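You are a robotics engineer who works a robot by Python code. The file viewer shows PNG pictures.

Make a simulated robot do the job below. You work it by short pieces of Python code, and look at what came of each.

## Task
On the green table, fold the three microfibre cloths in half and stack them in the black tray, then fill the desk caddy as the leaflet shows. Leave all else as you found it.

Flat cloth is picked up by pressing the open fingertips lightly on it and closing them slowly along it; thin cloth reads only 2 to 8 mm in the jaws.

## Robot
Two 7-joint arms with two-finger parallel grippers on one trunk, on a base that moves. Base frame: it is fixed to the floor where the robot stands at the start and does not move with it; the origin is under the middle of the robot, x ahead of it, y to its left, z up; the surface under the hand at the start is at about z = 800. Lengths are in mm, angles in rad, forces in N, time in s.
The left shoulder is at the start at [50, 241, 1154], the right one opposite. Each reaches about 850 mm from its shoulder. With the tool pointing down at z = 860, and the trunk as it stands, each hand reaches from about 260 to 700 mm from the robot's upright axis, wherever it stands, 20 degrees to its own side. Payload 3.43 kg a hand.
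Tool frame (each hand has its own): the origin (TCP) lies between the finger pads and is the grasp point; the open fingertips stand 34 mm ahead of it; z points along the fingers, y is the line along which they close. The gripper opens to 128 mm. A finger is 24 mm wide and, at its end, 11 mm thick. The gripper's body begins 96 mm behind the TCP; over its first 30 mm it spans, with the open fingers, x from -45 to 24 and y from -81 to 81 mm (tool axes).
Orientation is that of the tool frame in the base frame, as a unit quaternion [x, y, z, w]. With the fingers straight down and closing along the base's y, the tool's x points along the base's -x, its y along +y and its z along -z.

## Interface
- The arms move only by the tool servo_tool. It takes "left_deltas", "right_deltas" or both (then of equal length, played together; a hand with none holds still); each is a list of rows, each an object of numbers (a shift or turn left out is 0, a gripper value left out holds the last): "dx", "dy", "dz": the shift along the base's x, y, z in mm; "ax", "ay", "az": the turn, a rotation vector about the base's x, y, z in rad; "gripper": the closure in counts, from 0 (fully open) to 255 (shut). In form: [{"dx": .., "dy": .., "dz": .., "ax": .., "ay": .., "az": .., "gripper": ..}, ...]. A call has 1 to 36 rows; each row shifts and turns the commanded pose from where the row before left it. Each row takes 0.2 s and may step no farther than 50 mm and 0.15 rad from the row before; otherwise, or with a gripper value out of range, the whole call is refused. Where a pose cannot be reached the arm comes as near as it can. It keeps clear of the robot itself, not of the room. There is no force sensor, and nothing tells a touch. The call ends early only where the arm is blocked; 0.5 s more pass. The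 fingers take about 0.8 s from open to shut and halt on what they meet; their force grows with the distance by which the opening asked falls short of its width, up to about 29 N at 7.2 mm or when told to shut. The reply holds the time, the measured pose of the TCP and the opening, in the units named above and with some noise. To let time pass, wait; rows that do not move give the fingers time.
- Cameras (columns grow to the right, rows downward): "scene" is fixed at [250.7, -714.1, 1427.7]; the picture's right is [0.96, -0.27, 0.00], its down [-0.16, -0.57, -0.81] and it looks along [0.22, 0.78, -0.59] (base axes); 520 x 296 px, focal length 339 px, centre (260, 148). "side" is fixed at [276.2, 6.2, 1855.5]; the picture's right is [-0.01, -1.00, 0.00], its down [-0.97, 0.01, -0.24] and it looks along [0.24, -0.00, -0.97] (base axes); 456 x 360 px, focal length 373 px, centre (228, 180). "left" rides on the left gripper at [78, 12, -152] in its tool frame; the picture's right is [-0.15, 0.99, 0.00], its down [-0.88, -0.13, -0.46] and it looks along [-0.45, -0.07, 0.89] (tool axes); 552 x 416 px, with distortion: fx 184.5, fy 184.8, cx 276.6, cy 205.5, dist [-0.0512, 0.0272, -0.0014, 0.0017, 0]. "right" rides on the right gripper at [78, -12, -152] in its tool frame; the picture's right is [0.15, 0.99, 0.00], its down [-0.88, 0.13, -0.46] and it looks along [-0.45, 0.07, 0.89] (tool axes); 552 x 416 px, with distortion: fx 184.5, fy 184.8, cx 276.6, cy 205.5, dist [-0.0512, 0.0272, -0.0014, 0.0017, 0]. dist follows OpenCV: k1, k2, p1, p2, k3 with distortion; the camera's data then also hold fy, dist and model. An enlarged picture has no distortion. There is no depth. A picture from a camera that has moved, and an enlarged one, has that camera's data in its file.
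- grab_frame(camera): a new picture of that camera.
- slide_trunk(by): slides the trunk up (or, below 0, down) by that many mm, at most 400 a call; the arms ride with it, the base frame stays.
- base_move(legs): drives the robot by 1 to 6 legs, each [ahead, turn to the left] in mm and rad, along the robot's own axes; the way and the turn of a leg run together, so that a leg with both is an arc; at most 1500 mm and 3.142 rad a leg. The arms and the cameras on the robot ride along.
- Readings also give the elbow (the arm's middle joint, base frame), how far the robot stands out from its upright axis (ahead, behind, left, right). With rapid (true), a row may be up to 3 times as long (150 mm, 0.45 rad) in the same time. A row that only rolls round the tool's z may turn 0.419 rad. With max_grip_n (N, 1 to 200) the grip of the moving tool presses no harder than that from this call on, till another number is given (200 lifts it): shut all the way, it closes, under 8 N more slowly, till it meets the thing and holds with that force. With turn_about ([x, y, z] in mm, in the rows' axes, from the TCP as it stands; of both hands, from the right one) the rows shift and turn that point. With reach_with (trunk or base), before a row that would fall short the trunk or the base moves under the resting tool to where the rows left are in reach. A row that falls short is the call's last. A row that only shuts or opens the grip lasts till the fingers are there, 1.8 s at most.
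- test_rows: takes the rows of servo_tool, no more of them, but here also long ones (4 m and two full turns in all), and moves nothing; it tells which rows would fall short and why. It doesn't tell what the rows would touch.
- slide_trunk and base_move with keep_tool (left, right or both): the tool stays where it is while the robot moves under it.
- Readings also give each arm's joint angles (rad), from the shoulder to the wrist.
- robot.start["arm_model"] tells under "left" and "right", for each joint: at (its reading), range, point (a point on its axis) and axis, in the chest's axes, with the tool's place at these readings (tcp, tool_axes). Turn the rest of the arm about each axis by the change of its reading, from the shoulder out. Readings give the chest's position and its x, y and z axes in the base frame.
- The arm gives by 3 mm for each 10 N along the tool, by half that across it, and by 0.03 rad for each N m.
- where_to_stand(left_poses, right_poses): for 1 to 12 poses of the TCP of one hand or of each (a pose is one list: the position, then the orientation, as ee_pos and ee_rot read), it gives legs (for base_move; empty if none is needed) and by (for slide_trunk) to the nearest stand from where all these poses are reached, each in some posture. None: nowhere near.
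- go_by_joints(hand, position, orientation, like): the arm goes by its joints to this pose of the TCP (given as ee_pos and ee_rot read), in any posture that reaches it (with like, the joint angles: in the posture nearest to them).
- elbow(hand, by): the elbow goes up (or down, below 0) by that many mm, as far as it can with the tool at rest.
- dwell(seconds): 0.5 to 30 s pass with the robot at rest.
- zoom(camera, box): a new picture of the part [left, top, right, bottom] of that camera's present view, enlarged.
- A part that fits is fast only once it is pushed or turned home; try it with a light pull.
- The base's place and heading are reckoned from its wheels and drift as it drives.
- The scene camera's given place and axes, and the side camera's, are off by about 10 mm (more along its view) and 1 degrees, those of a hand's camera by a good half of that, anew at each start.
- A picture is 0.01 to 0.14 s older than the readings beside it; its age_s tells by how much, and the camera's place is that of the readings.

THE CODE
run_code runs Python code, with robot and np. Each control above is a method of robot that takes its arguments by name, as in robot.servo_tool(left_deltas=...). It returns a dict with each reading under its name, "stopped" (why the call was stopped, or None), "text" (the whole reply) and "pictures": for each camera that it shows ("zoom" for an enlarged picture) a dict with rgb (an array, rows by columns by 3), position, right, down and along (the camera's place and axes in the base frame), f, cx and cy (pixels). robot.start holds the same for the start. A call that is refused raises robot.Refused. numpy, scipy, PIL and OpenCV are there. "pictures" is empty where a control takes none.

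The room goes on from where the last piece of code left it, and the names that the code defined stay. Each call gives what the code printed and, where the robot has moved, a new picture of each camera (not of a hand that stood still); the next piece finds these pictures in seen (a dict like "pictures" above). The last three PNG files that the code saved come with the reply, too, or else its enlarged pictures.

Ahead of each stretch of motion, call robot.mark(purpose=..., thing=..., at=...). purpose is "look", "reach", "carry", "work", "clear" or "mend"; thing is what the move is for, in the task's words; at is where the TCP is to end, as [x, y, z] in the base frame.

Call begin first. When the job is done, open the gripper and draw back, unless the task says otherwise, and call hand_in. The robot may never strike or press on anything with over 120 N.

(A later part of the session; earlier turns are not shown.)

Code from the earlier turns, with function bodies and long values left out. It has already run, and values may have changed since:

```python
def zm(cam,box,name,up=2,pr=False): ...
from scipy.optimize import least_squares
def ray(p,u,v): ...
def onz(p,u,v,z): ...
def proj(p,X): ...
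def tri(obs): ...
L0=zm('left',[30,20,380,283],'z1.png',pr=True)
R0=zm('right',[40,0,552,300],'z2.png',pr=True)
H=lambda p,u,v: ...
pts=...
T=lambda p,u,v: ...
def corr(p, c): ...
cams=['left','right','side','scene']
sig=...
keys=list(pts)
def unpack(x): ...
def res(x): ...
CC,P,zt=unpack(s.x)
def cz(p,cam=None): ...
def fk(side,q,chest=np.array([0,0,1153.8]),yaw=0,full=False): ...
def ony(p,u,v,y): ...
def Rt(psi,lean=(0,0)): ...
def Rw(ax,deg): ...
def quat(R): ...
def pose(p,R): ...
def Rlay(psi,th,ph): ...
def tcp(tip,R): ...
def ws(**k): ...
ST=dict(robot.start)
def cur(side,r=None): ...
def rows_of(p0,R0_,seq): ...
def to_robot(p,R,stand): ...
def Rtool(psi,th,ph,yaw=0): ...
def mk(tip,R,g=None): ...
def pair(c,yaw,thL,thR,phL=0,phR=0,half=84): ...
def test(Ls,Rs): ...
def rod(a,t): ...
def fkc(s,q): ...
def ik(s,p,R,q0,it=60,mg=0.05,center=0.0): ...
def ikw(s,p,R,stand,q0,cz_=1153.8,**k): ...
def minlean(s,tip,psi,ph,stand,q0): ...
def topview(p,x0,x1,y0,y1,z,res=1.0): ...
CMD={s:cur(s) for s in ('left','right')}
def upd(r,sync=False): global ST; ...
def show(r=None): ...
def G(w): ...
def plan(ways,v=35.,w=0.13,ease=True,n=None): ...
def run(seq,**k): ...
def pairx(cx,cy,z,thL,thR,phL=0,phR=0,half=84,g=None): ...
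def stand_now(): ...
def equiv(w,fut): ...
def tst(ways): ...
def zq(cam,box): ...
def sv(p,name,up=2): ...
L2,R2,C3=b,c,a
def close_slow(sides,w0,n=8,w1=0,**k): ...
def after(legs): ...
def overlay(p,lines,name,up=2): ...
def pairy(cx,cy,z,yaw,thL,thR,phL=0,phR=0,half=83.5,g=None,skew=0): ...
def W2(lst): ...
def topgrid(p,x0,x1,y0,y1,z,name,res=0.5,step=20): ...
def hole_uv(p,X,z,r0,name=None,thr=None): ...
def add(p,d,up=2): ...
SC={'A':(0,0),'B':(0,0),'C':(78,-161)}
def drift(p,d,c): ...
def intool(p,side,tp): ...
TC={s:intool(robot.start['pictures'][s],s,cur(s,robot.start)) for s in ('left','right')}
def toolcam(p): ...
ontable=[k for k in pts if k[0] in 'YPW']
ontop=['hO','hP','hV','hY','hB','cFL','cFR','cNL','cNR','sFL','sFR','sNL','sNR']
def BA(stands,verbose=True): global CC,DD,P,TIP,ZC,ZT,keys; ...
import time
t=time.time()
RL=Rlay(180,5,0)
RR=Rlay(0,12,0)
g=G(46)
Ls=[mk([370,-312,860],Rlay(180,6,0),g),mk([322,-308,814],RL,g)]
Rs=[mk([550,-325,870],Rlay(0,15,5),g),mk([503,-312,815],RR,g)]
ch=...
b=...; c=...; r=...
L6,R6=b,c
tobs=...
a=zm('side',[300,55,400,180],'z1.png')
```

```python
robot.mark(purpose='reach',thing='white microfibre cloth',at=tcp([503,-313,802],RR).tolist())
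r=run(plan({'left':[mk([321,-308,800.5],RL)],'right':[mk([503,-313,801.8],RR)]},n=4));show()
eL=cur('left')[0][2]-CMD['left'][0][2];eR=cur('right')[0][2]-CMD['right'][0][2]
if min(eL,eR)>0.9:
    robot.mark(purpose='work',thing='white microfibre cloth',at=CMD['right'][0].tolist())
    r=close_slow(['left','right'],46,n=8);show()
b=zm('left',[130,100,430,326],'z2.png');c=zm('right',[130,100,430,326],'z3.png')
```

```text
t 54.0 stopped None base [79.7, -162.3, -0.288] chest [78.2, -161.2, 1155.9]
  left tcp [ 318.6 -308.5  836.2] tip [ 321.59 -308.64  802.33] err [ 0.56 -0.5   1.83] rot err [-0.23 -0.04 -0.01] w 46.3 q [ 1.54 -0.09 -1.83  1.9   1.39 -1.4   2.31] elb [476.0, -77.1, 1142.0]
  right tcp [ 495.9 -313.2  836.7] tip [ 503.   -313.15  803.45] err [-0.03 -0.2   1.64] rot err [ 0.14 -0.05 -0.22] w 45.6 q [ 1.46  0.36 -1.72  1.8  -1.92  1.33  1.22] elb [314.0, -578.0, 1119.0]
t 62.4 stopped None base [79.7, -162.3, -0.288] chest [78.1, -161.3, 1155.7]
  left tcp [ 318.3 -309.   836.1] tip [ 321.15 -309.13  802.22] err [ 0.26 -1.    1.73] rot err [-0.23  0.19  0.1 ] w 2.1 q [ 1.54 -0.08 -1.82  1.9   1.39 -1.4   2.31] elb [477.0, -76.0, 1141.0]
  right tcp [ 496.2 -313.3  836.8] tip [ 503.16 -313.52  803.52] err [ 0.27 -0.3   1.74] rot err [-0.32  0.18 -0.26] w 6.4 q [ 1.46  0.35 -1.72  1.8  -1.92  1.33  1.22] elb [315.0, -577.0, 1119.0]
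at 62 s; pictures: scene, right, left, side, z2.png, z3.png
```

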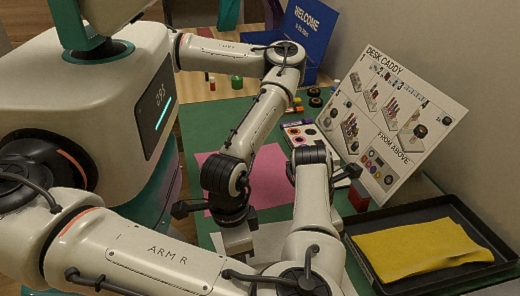

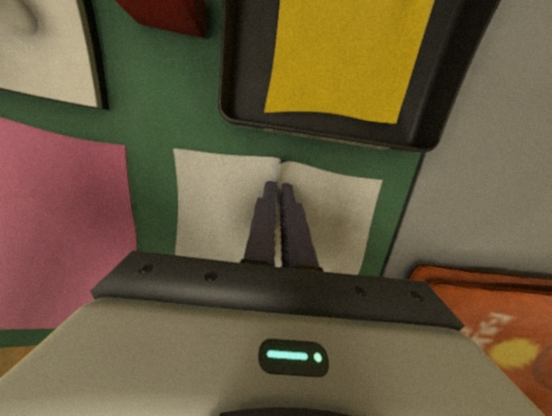

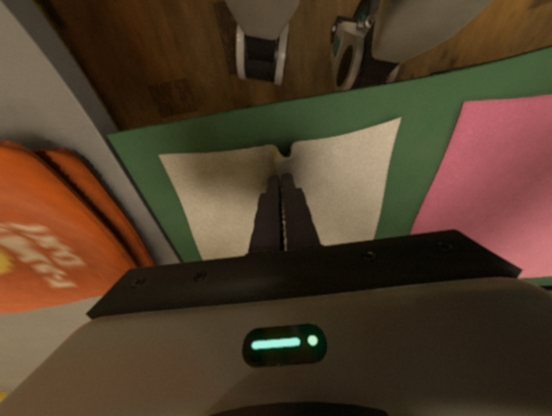

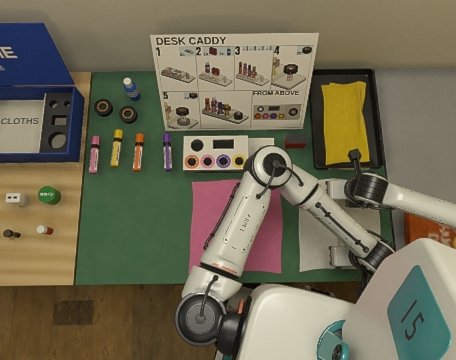

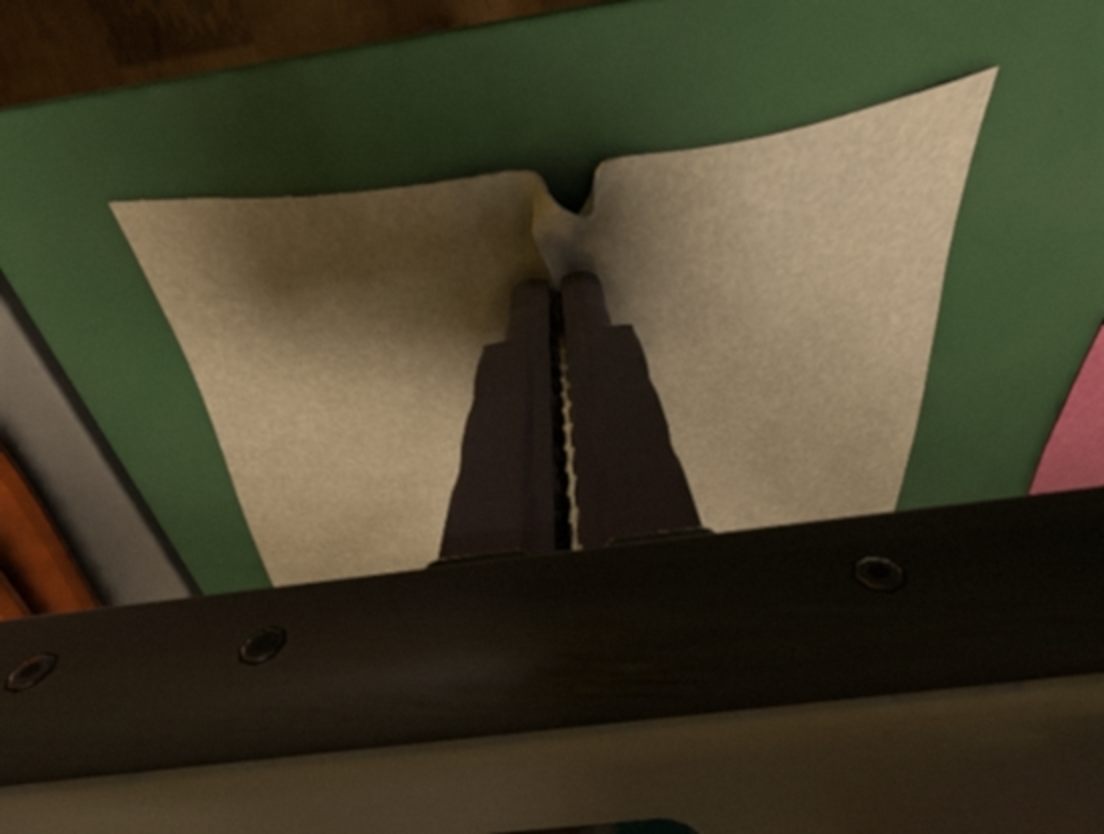

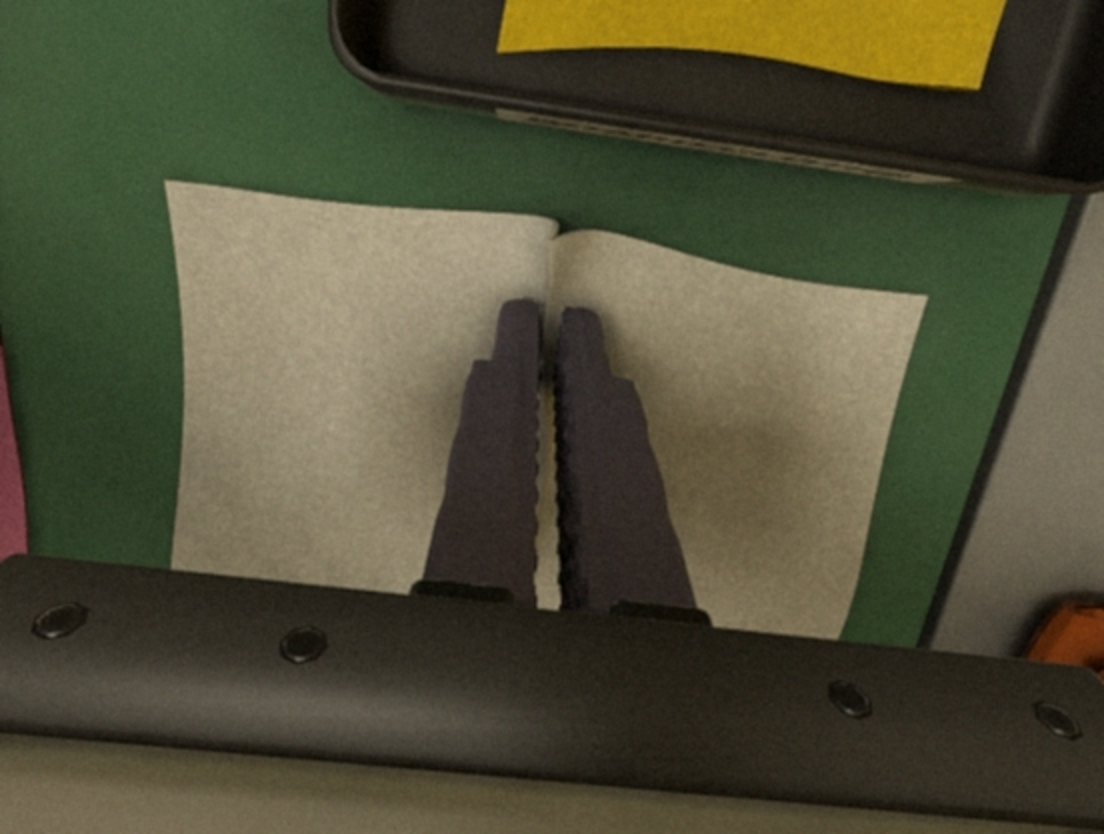

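```python
b=zm('left',[235,130,335,205],'z1.png');c=zm('right',[232,140,332,215],'z2.png');d=zm('side',[285,175,400,280],'z3.png')
```

```text
at 62 s; pictures: z1.png, z2.png, z3.png
```

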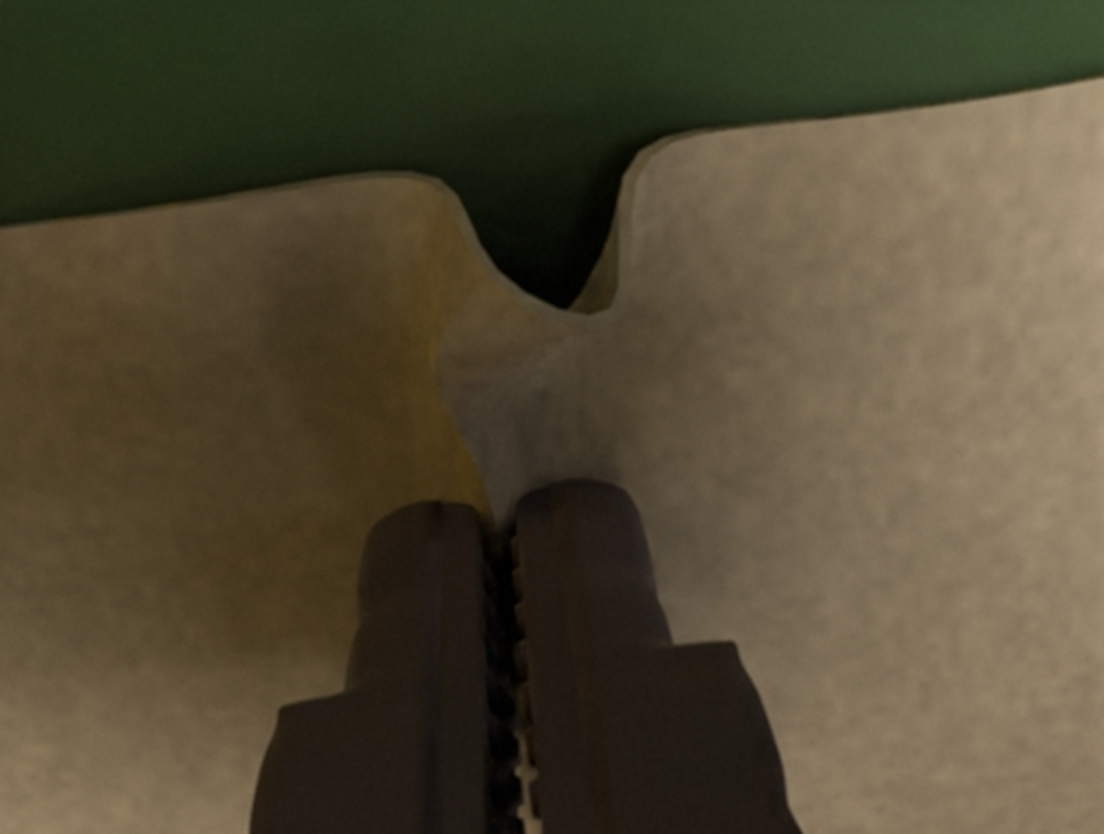

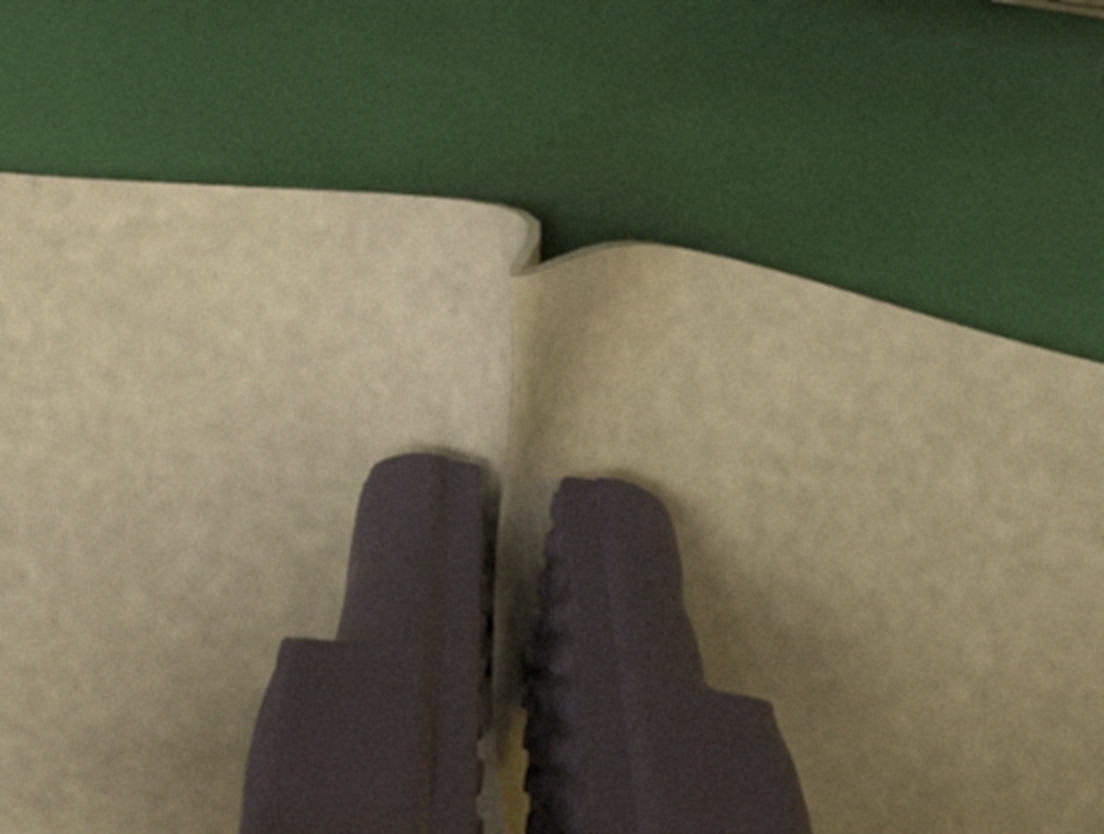

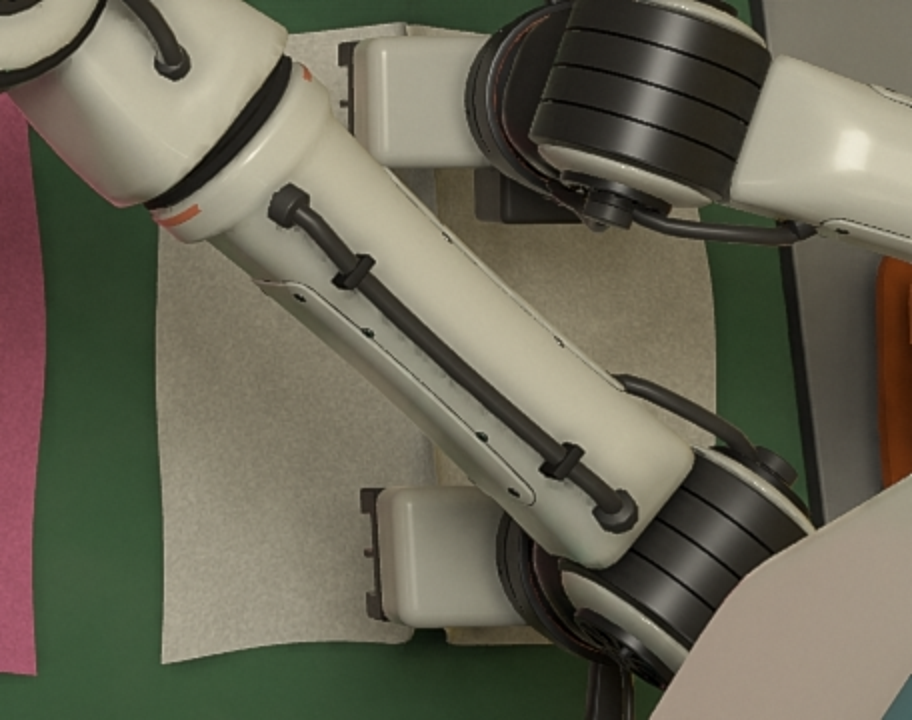

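```python
robot.mark(purpose='work',thing='white microfibre cloth',at=tcp([560,-305,950],RR).tolist())
r=run(plan({'left':[mk([321,-308,802.4],RL,255)],'right':[mk([503,-313,803.7],RR,255)]},n=2));show()
if ST['right_width']<4.5:
    Ls=[mk([323,-308,840],RL),mk([335,-308,905],RL),mk([385,-303,950],Rlay(180,6,0))]
    Rs=[mk([505,-313,841],RR),mk([517,-312,906],RR),mk([567,-305,950],Rlay(0,16,3))]
    r=run(plan({'left':Ls,'right':Rs},v=20));show()
a=zm('scene',[200,130,420,296],'z1.png');b=zm('left',[180,90,380,240],'z2.png');c=zm('right',[180,90,380,240],'z3.png')
```

```text
t 63.4 stopped None base [79.7, -162.3, -0.288] chest [78.5, -161.4, 1155.7]
  left tcp [ 318.6 -308.2  836.4] tip [ 321.52 -308.2   802.53] err [ 0.56 -0.2   0.13] rot err [-0.    0.07  0.11] w 2.1 q [ 1.54 -0.08 -1.82  1.9   1.4  -1.4   2.31] elb [477.0, -76.0, 1141.0]
  right tcp [ 496.2 -314.   837.8] tip [ 503.16 -314.22  804.52] err [ 0.27 -1.    0.84] rot err [-0.32  0.18 -0.26] w 2.2 q [ 1.46  0.36 -1.72  1.8  -1.91  1.34  1.21] elb [315.0, -577.0, 1120.0]
t 66.1 stopped None base [79.7, -162.3, -0.288] chest [78.6, -161.4, 1154.1]
  left tcp [ 381.7 -303.5  983.8] tip [ 385.3  -303.44  949.99] err [ 0.25 -0.5  -0.01] rot err [ 0.12 -0.07 -0.11] w 2.1 q [ 1.77  0.06 -1.53  1.85  1.68 -1.62  2.08] elb [487.0, -33.0, 1216.0]
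  right tcp [ 557.8 -306.5  983.4] tip [ 567.23 -304.91  950.77] err [0.17 0.21 0.76] rot err [-0.23 -0.1   0.04] w 2.1 q [ 1.66  0.31 -1.51  1.63 -1.7   1.47  1.04] elb [323.0, -565.0, 1183.0]
at 67 s; pictures: scene, right, left, side, z1.png, z2.png, z3.png
```

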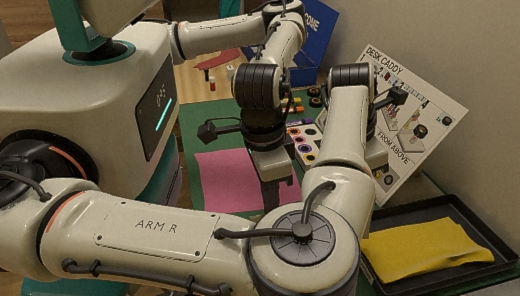

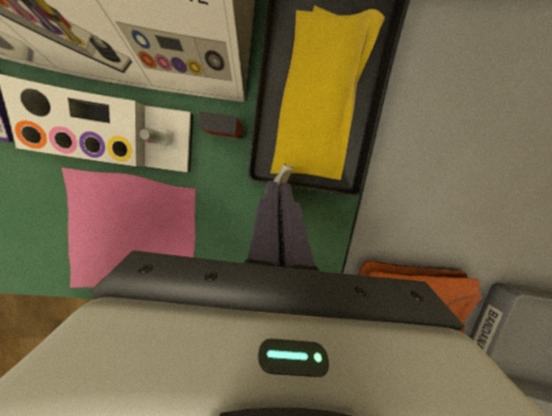

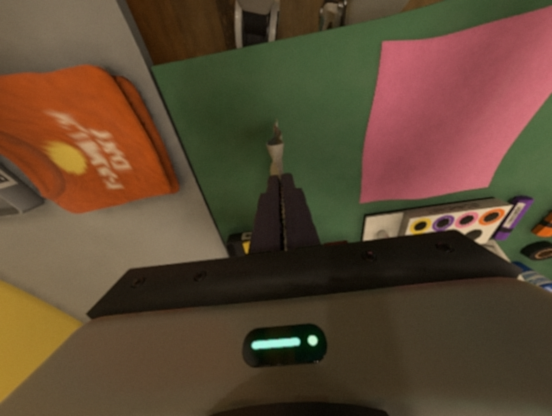

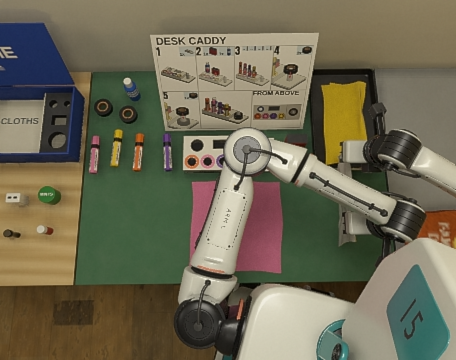

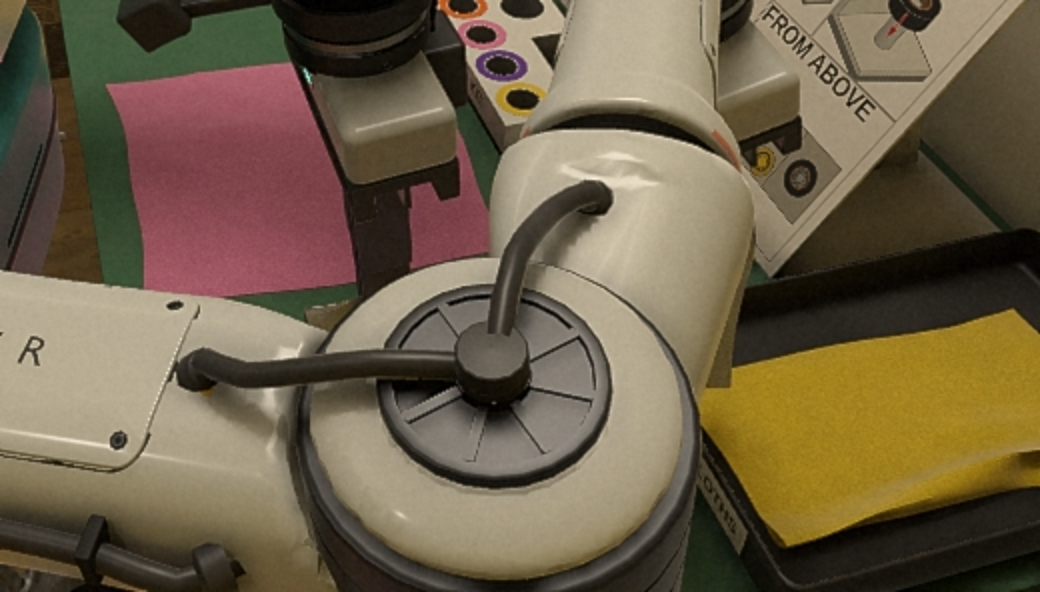

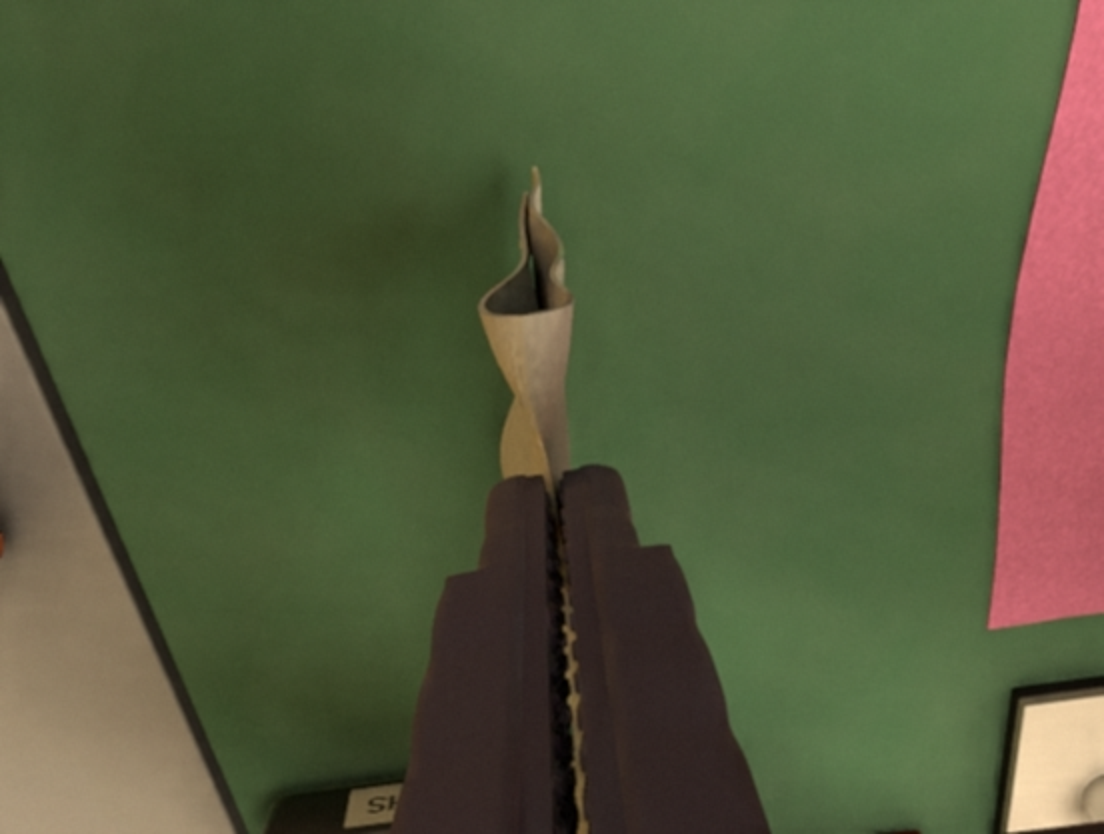

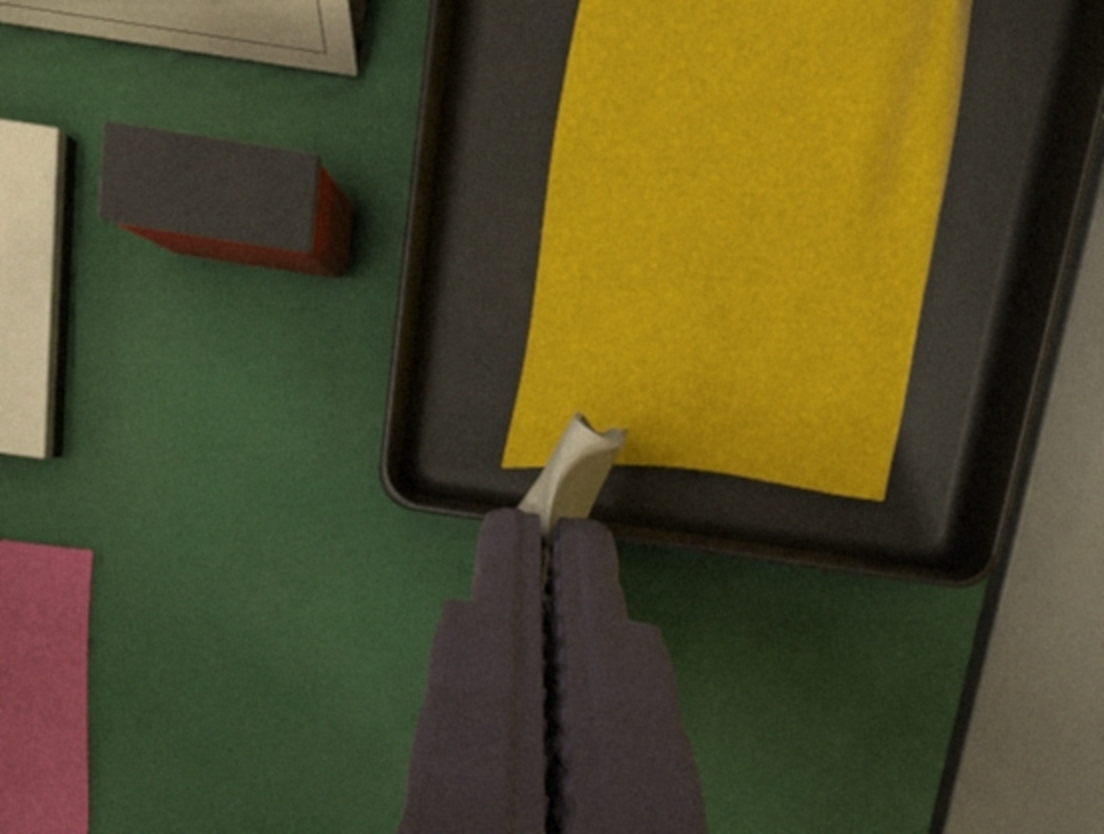

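```python
hf=90.8
w1=[pairy(600,-298,962,0,9,30,0,17,half=hf),pairy(700,-291,955,0,10,41,0,28,half=hf),pairy(721,-290,938,0,10,43,0,31,half=hf)]
w2=[pairy(721,-293,924,0,10,43,0,33,half=hf),pairy(721,-322,897,0,11,44,0,35,half=hf),pairy(721,-365,856,0,13,45,0,35,half=hf),(mk([630.2,-404,817],Rlay(180,15,0)),mk([811.8,-404,824],Rlay(0,45,35)))]
r=tst(W2(w1+w2))
if 'every row' in r['text']:
    robot.mark(purpose='carry',thing='white microfibre cloth',at=w2[-1][1][0].tolist())
    r=run(plan(W2(w1),v=24,w=0.09));show()
    a=zm('side',[300,55,400,180],'z1.png');b=zm('left',[130,70,430,296],'z2.png');c=zm('right',[130,70,430,296],'z3.png')
```

```text
left hand would fall short: row 2, 3, 4, 6 (row 2: the arm would meet the other arm; short by 39.0 mm and 0.0 rad; no clear posture reaches the last pose from here; it does with the base 200.0 mm ahead and 0.0 to the left; it does with the tool turned by [0.0, -0.524, 0.0] rad about the base axes; with reach_with the robot looks for a place from which the rows are in reach)
at 67 s; pictures: scene, side
```

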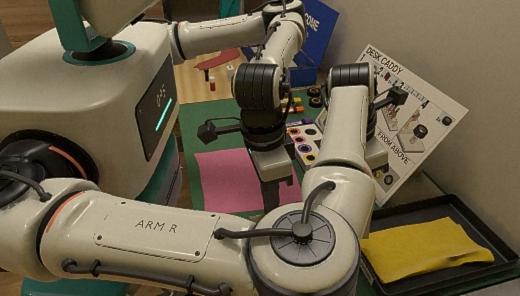

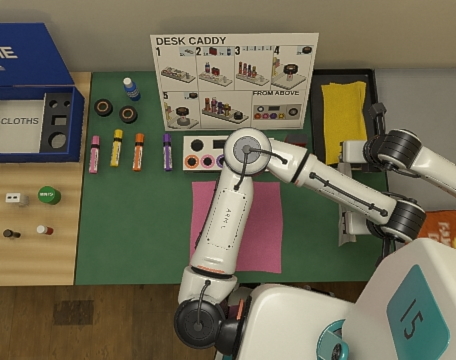

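```python
def mkpath(thL,thR,ph):
    w1=[pairy(600,-298,962,0,thL-3,28,0,ph-17,half=hf),pairy(700,-291,955,0,thL,thR-5,0,ph-3,half=hf),pairy(721,-290,938,0,thL,thR-2,0,ph,half=hf)]
    w2=[pairy(721,-293,924,0,thL,thR-2,0,ph,half=hf),pairy(721,-322,897,0,thL,thR-1,0,ph,half=hf),pairy(721,-365,856,0,thL,thR,0,ph,half=hf),(mk([630.2,-404,817],Rlay(180,thL+1,0)),mk([811.8,-404,824],Rlay(0,thR,ph)))]
    return w1,w2
for prm in [(13,44,38),(15,44,38),(15,45,42),(18,45,42)]:
    w1,w2=mkpath(*prm);print(prm);r=tst(W2(w1+w2))
    if 'every row' in r['text']:break
if 'every row' in r['text']:
    robot.mark(purpose='carry',thing='white microfibre cloth',at=w2[-1][1][0].tolist())
    r=run(plan(W2(w1),v=24,w=0.09));show()
    a=zm('side',[300,55,400,180],'z1.png');b=zm('left',[130,70,430,296],'z2.png');c=zm('right',[130,70,430,296],'z3.png')
```

```text
(13, 44, 38)
every row is in reach
t 69.9 stopped None base [79.7, -162.2, -0.288] chest [78.7, -161.3, 1153.9]
  left tcp [ 624.1 -289.6  970.3] tip [ 631.73 -289.52  937.17] err [ 1.55  0.4  -0.83] rot err [0.1  0.03 0.13] w 2.1 q [ 1.71  0.18 -1.64  1.28  1.49 -1.53  1.4 ] elb [498.0, 2.0, 1197.0]
  right tcp [ 788.3 -305.2  957.3] tip [ 811.17 -289.74  937.45] err [-0.75  0.36 -0.61] rot err [-0.09 -0.22 -0.15] w 2.1 q [ 1.35  0.11 -1.28  0.82 -1.64  0.69  0.53] elb [344.0, -508.0, 1091.0]
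at 70 s; pictures: scene, right, left, side, z1.png, z2.png, z3.png
```

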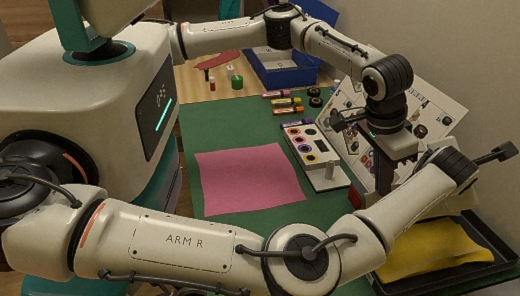

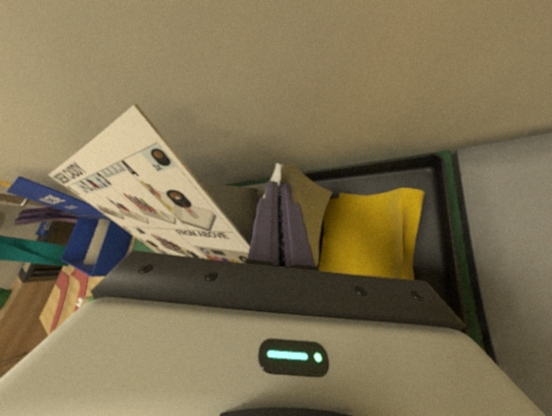

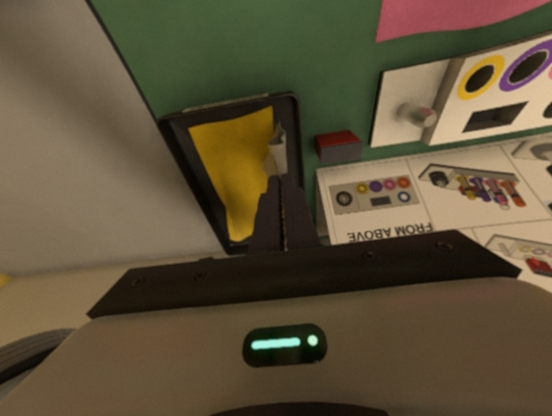

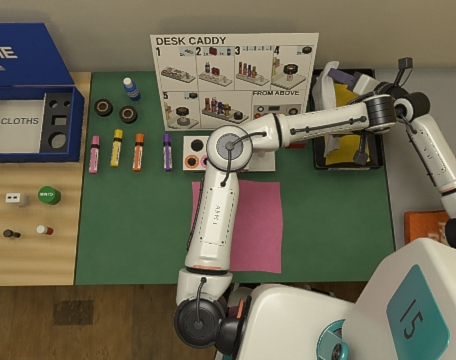

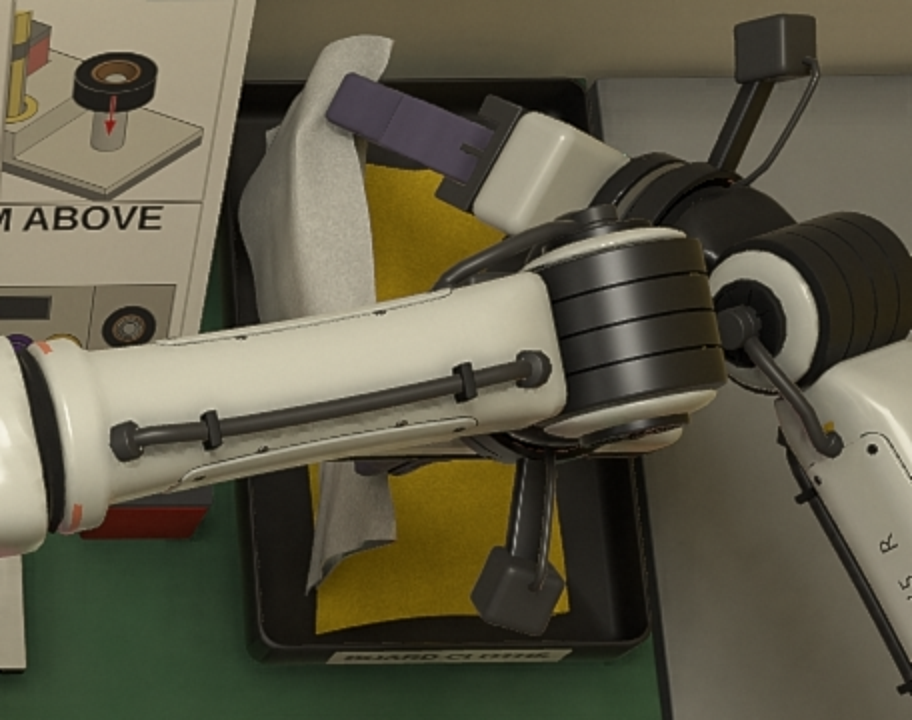

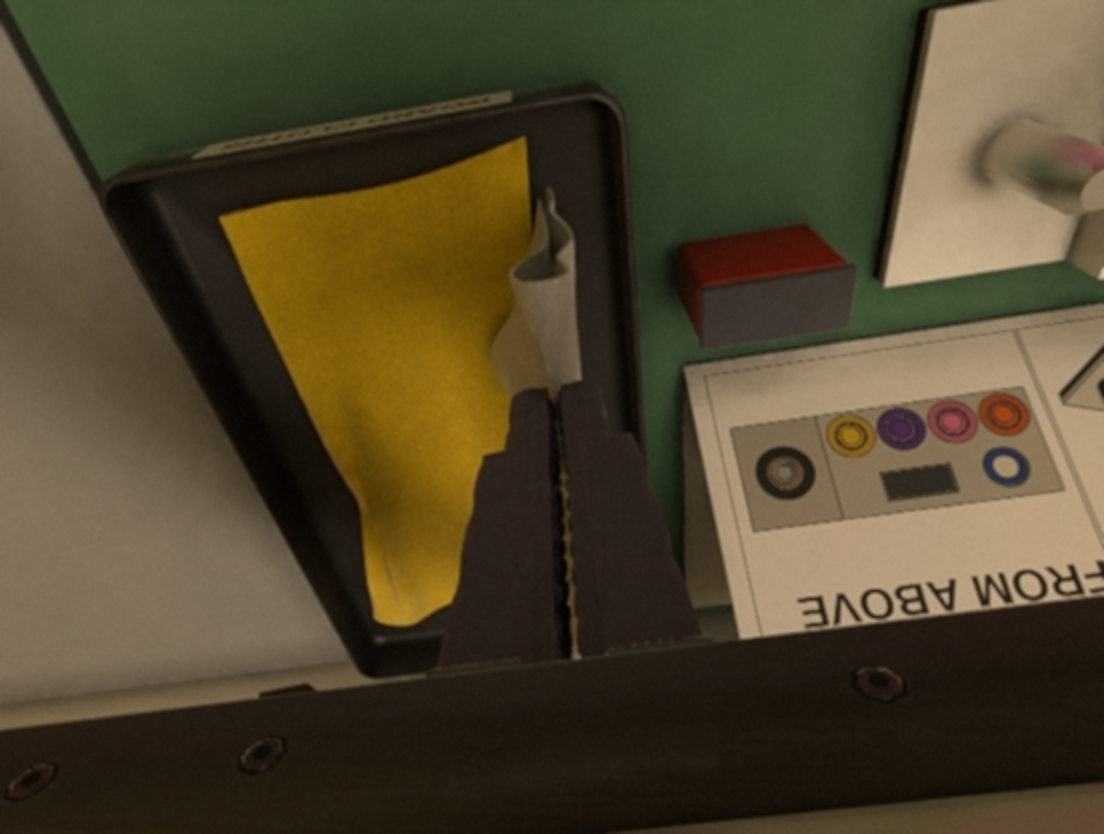

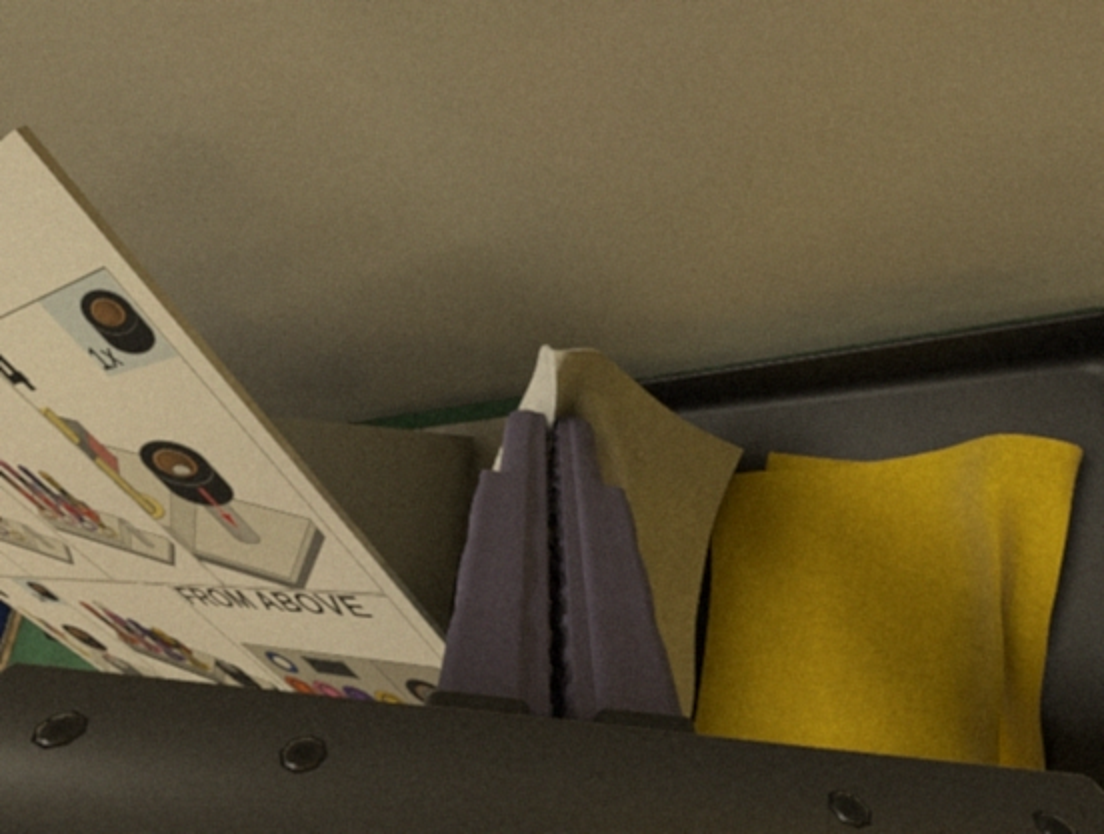

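```python
thL,thR,ph=13,44,38
w2=[pairy(720,-300,925,0,thL,thR-2,0,ph,half=hf),pairy(720,-328,897,0,thL,thR-1,0,ph,half=hf),pairy(720,-368,856,0,thL,thR,0,ph,half=hf),(mk([629,-403,819],Rlay(180,thL+1,0)),mk([811,-403,826],Rlay(0,thR,ph)))]
r=tst(W2(w2))
if 'every row' in r['text']:
    robot.mark(purpose='carry',thing='white microfibre cloth',at=w2[-1][1][0].tolist())
    r=run(plan(W2(w2),v=13,w=0.08));show()
    a=zm('side',[300,55,400,180],'z1.png');b=zm('left',[130,70,430,296],'z2.png');c=zm('right',[130,70,430,296],'z3.png')
```

```text
every row is in reach
t 73.7 stopped None base [79.7, -162.3, -0.288] chest [78.5, -161.3, 1153.9]
  left tcp [ 621.8 -402.5  852.6] tip [ 630.1  -402.42  819.63] err [1.03 0.5  0.61] rot err [ 0.09 -0.14  0.24] w 2.1 q [ 1.47 -0.29 -1.7   0.62  1.36 -1.35  1.26] elb [442.0, -132.0, 1122.0]
  right tcp [ 786.5 -417.8  845. ] tip [ 810.06 -402.74  825.66] err [-0.88  0.26 -0.27] rot err [-0.21  0.02  0.19] w 2.1 q [ 1.17  0.11 -1.06  0.46 -1.37  0.68 -0.17] elb [329.0, -506.0, 1041.0]
at 74 s; pictures: scene, right, left, side, z1.png, z2.png, z3.png
```

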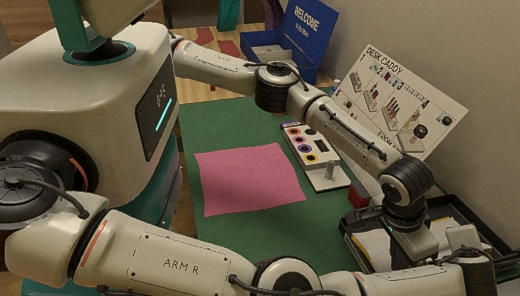

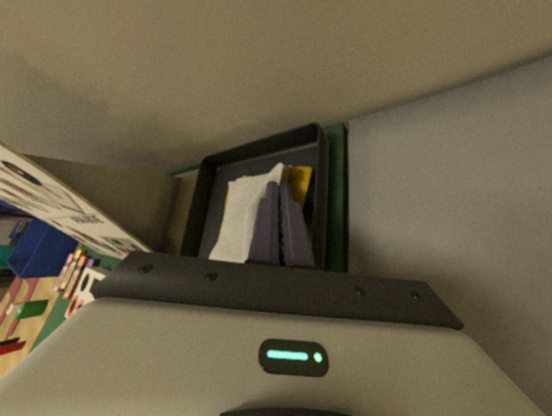

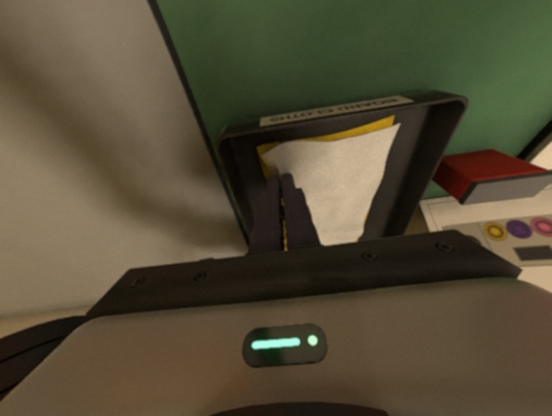

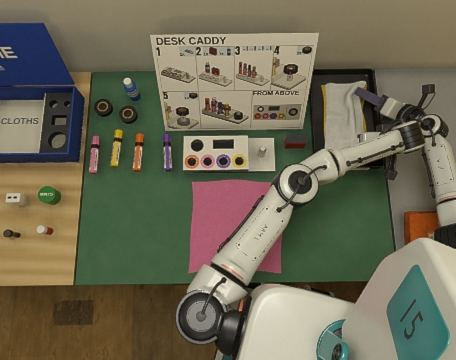

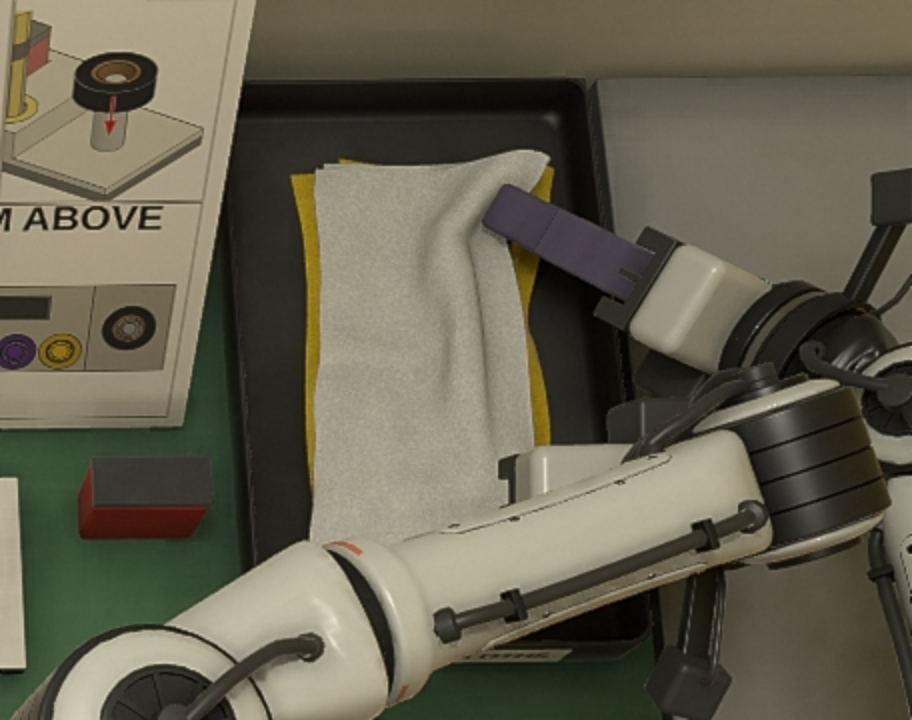

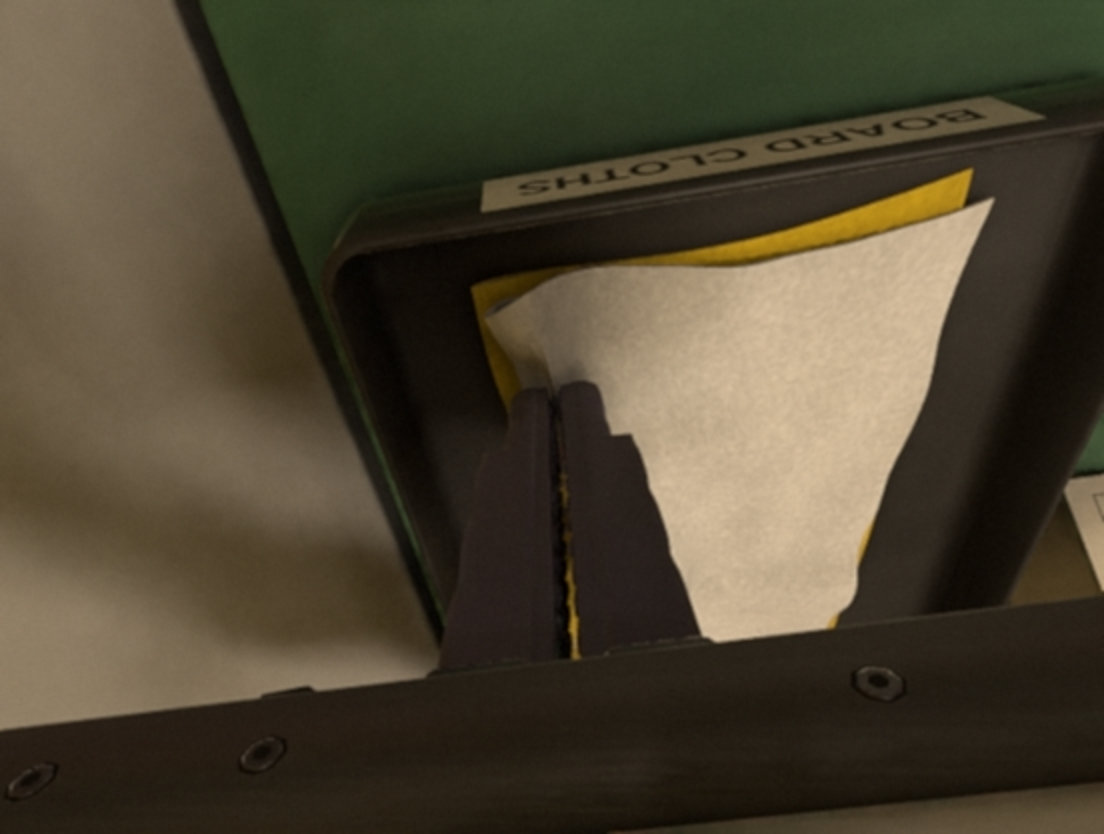

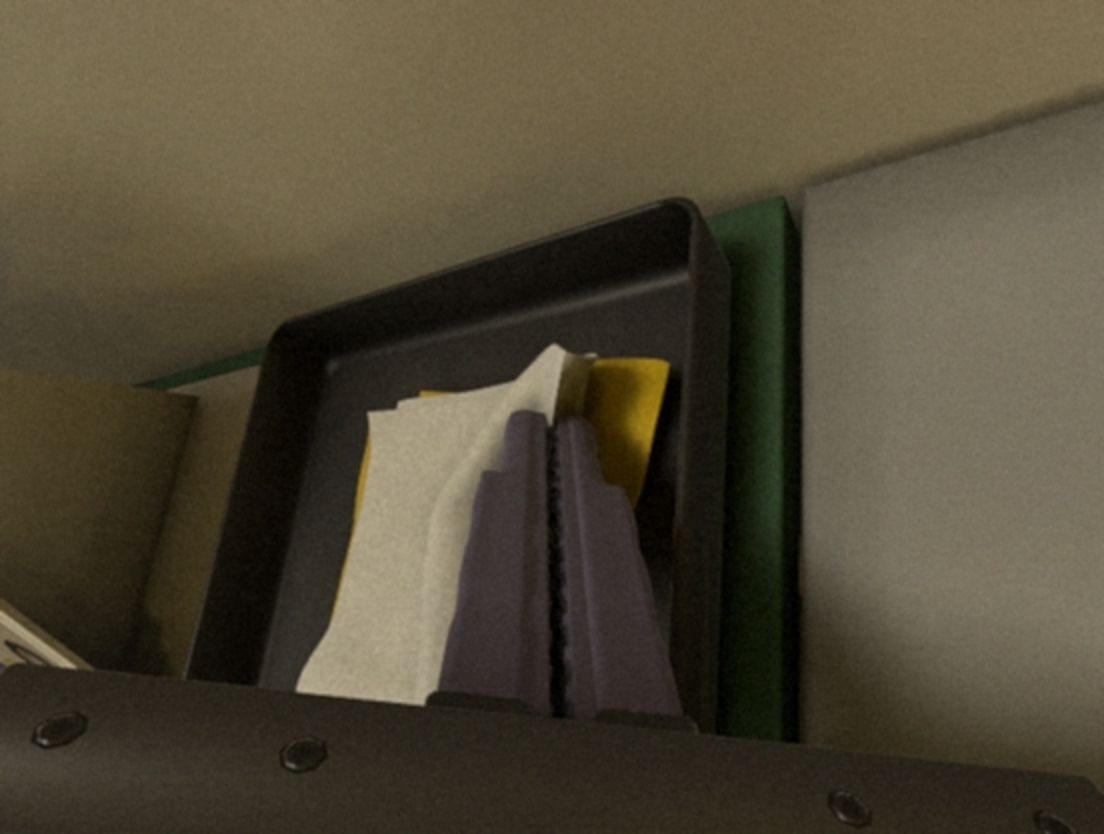

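```python
RL=Rlay(180,14,0);RR=Rlay(0,44,38);g=G(22)
a1=[(mk([629,-406,818],RL),mk([811,-413,826],RR))]
a2=[(mk([629,-407,822],RL,g),mk([810,-412,833],RR,g))]
a3=[(mk([626,-409,846],RL,g),mk([796,-423,852],RR,g)),(mk([595,-385,895],RL,g),mk([768,-405,895],Rlay(0,41,35),g)),(mk([470,-300,915],Rlay(180,10,0),g),mk([655,-330,925],Rlay(0,25,18),g))]
r=tst(W2(a1+a2+a3))
if 'every row' in r['text']:
    robot.mark(purpose='work',thing='white microfibre cloth',at=a1[0][1][0].tolist())
    r=run(plan(W2(a1),n=3))
    robot.mark(purpose='clear',thing='white microfibre cloth',at=a3[-1][1][0].tolist())
    r=run(plan(W2(a2),n=3));show()
    r=run(plan(W2(a3),v=28));show()
    a=zm('side',[300,55,400,180],'z1.png');b=zm('scene',[330,170,520,296],'z2.png');c=zm('right',[130,40,430,266],'z3.png')
```

```text
left hand would fall short: row 2 (row 2: the arm would meet the robot's body; short by 4.0 mm and 0.0 rad; another posture of the arm reaches the last pose; with reach_with the robot looks for a place from which the rows are in reach)
at 74 s; pictures: scene, side
```

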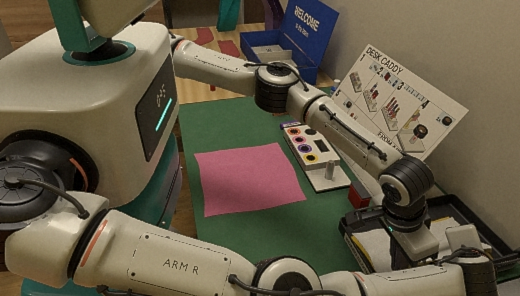

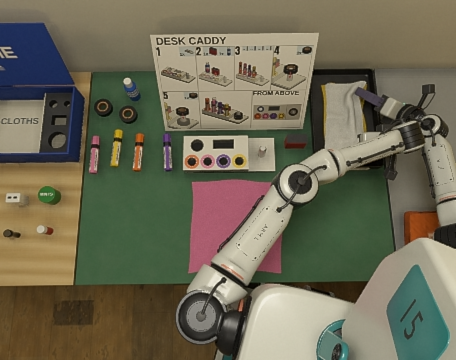

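```python
RL2=Rlay(180,15,-2)
a1=[(mk([629,-403,819],RL),mk([811,-413,826],RR))]
a2=[(mk([629,-404,823],RL2,g),mk([810,-412,833],RR,g))]
a3=[(mk([625,-404,847],RL2,g),mk([796,-423,852],RR,g)),(mk([595,-380,895],RL,g),mk([768,-405,895],Rlay(0,41,35),g)),(mk([470,-300,915],Rlay(180,10,0),g),mk([655,-330,925],Rlay(0,25,18),g))]
r=tst(W2(a1+a2+a3))
if 'every row' in r['text']:
    robot.mark(purpose='work',thing='white microfibre cloth',at=a1[0][1][0].tolist())
    r=run(plan(W2(a1),n=3))
    robot.mark(purpose='clear',thing='white microfibre cloth',at=a3[-1][1][0].tolist())
    r=run(plan(W2(a2),n=3));show()
    r=run(plan(W2(a3),v=28));show()
    a=zm('side',[300,55,400,180],'z1.png');b=zm('scene',[330,170,520,296],'z2.png');c=zm('right',[130,40,430,266],'z3.png')
```

```text
every row is in reach
t 75.5 stopped None base [79.7, -162.3, -0.288] chest [78.5, -161.2, 1152.9]
  left tcp [ 620.4 -402.5  856.2] tip [ 629.03 -403.57  823.33] err [0.2  0.35 0.38] rot err [ 0.17  0.29 -0.13] w 22.1 q [ 1.5  -0.24 -1.74  0.73  1.39 -1.32  1.31] elb [452.0, -119.0, 1128.0]
  right tcp [ 786.6 -427.6  852.3] tip [ 810.16 -412.54  832.96] err [ 0.22 -0.54  0.03] rot err [-0.21  0.02  0.19] w 22.1 q [ 1.18  0.13 -1.05  0.46 -1.37  0.7  -0.17] elb [329.0, -512.0, 1044.0]
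t 78.2 stopped None base [79.7, -162.3, -0.288] chest [78.6, -161.4, 1152.8]
  left tcp [ 464.2 -299.8  949. ] tip [ 470.03 -299.86  915.5 ] err [0.1  0.2  0.52] rot err [-0.12  0.13  0.1 ] w 22.1 q [ 1.7   0.15 -1.61  1.75  1.53 -1.58  1.89] elb [497.0, -8.0, 1193.0]
  right tcp [ 640.3 -340.4  954. ] tip [ 654.62 -330.78  924.7 ] err [-0.33 -0.88 -0.31] rot err [0.13 0.06 0.14] w 22.1 q [ 1.48  0.41 -1.42  1.45 -1.75  1.15  0.81] elb [305.0, -592.0, 1128.0]
at 78 s; pictures: scene, right, left, side, z1.png, z2.png, z3.png
```

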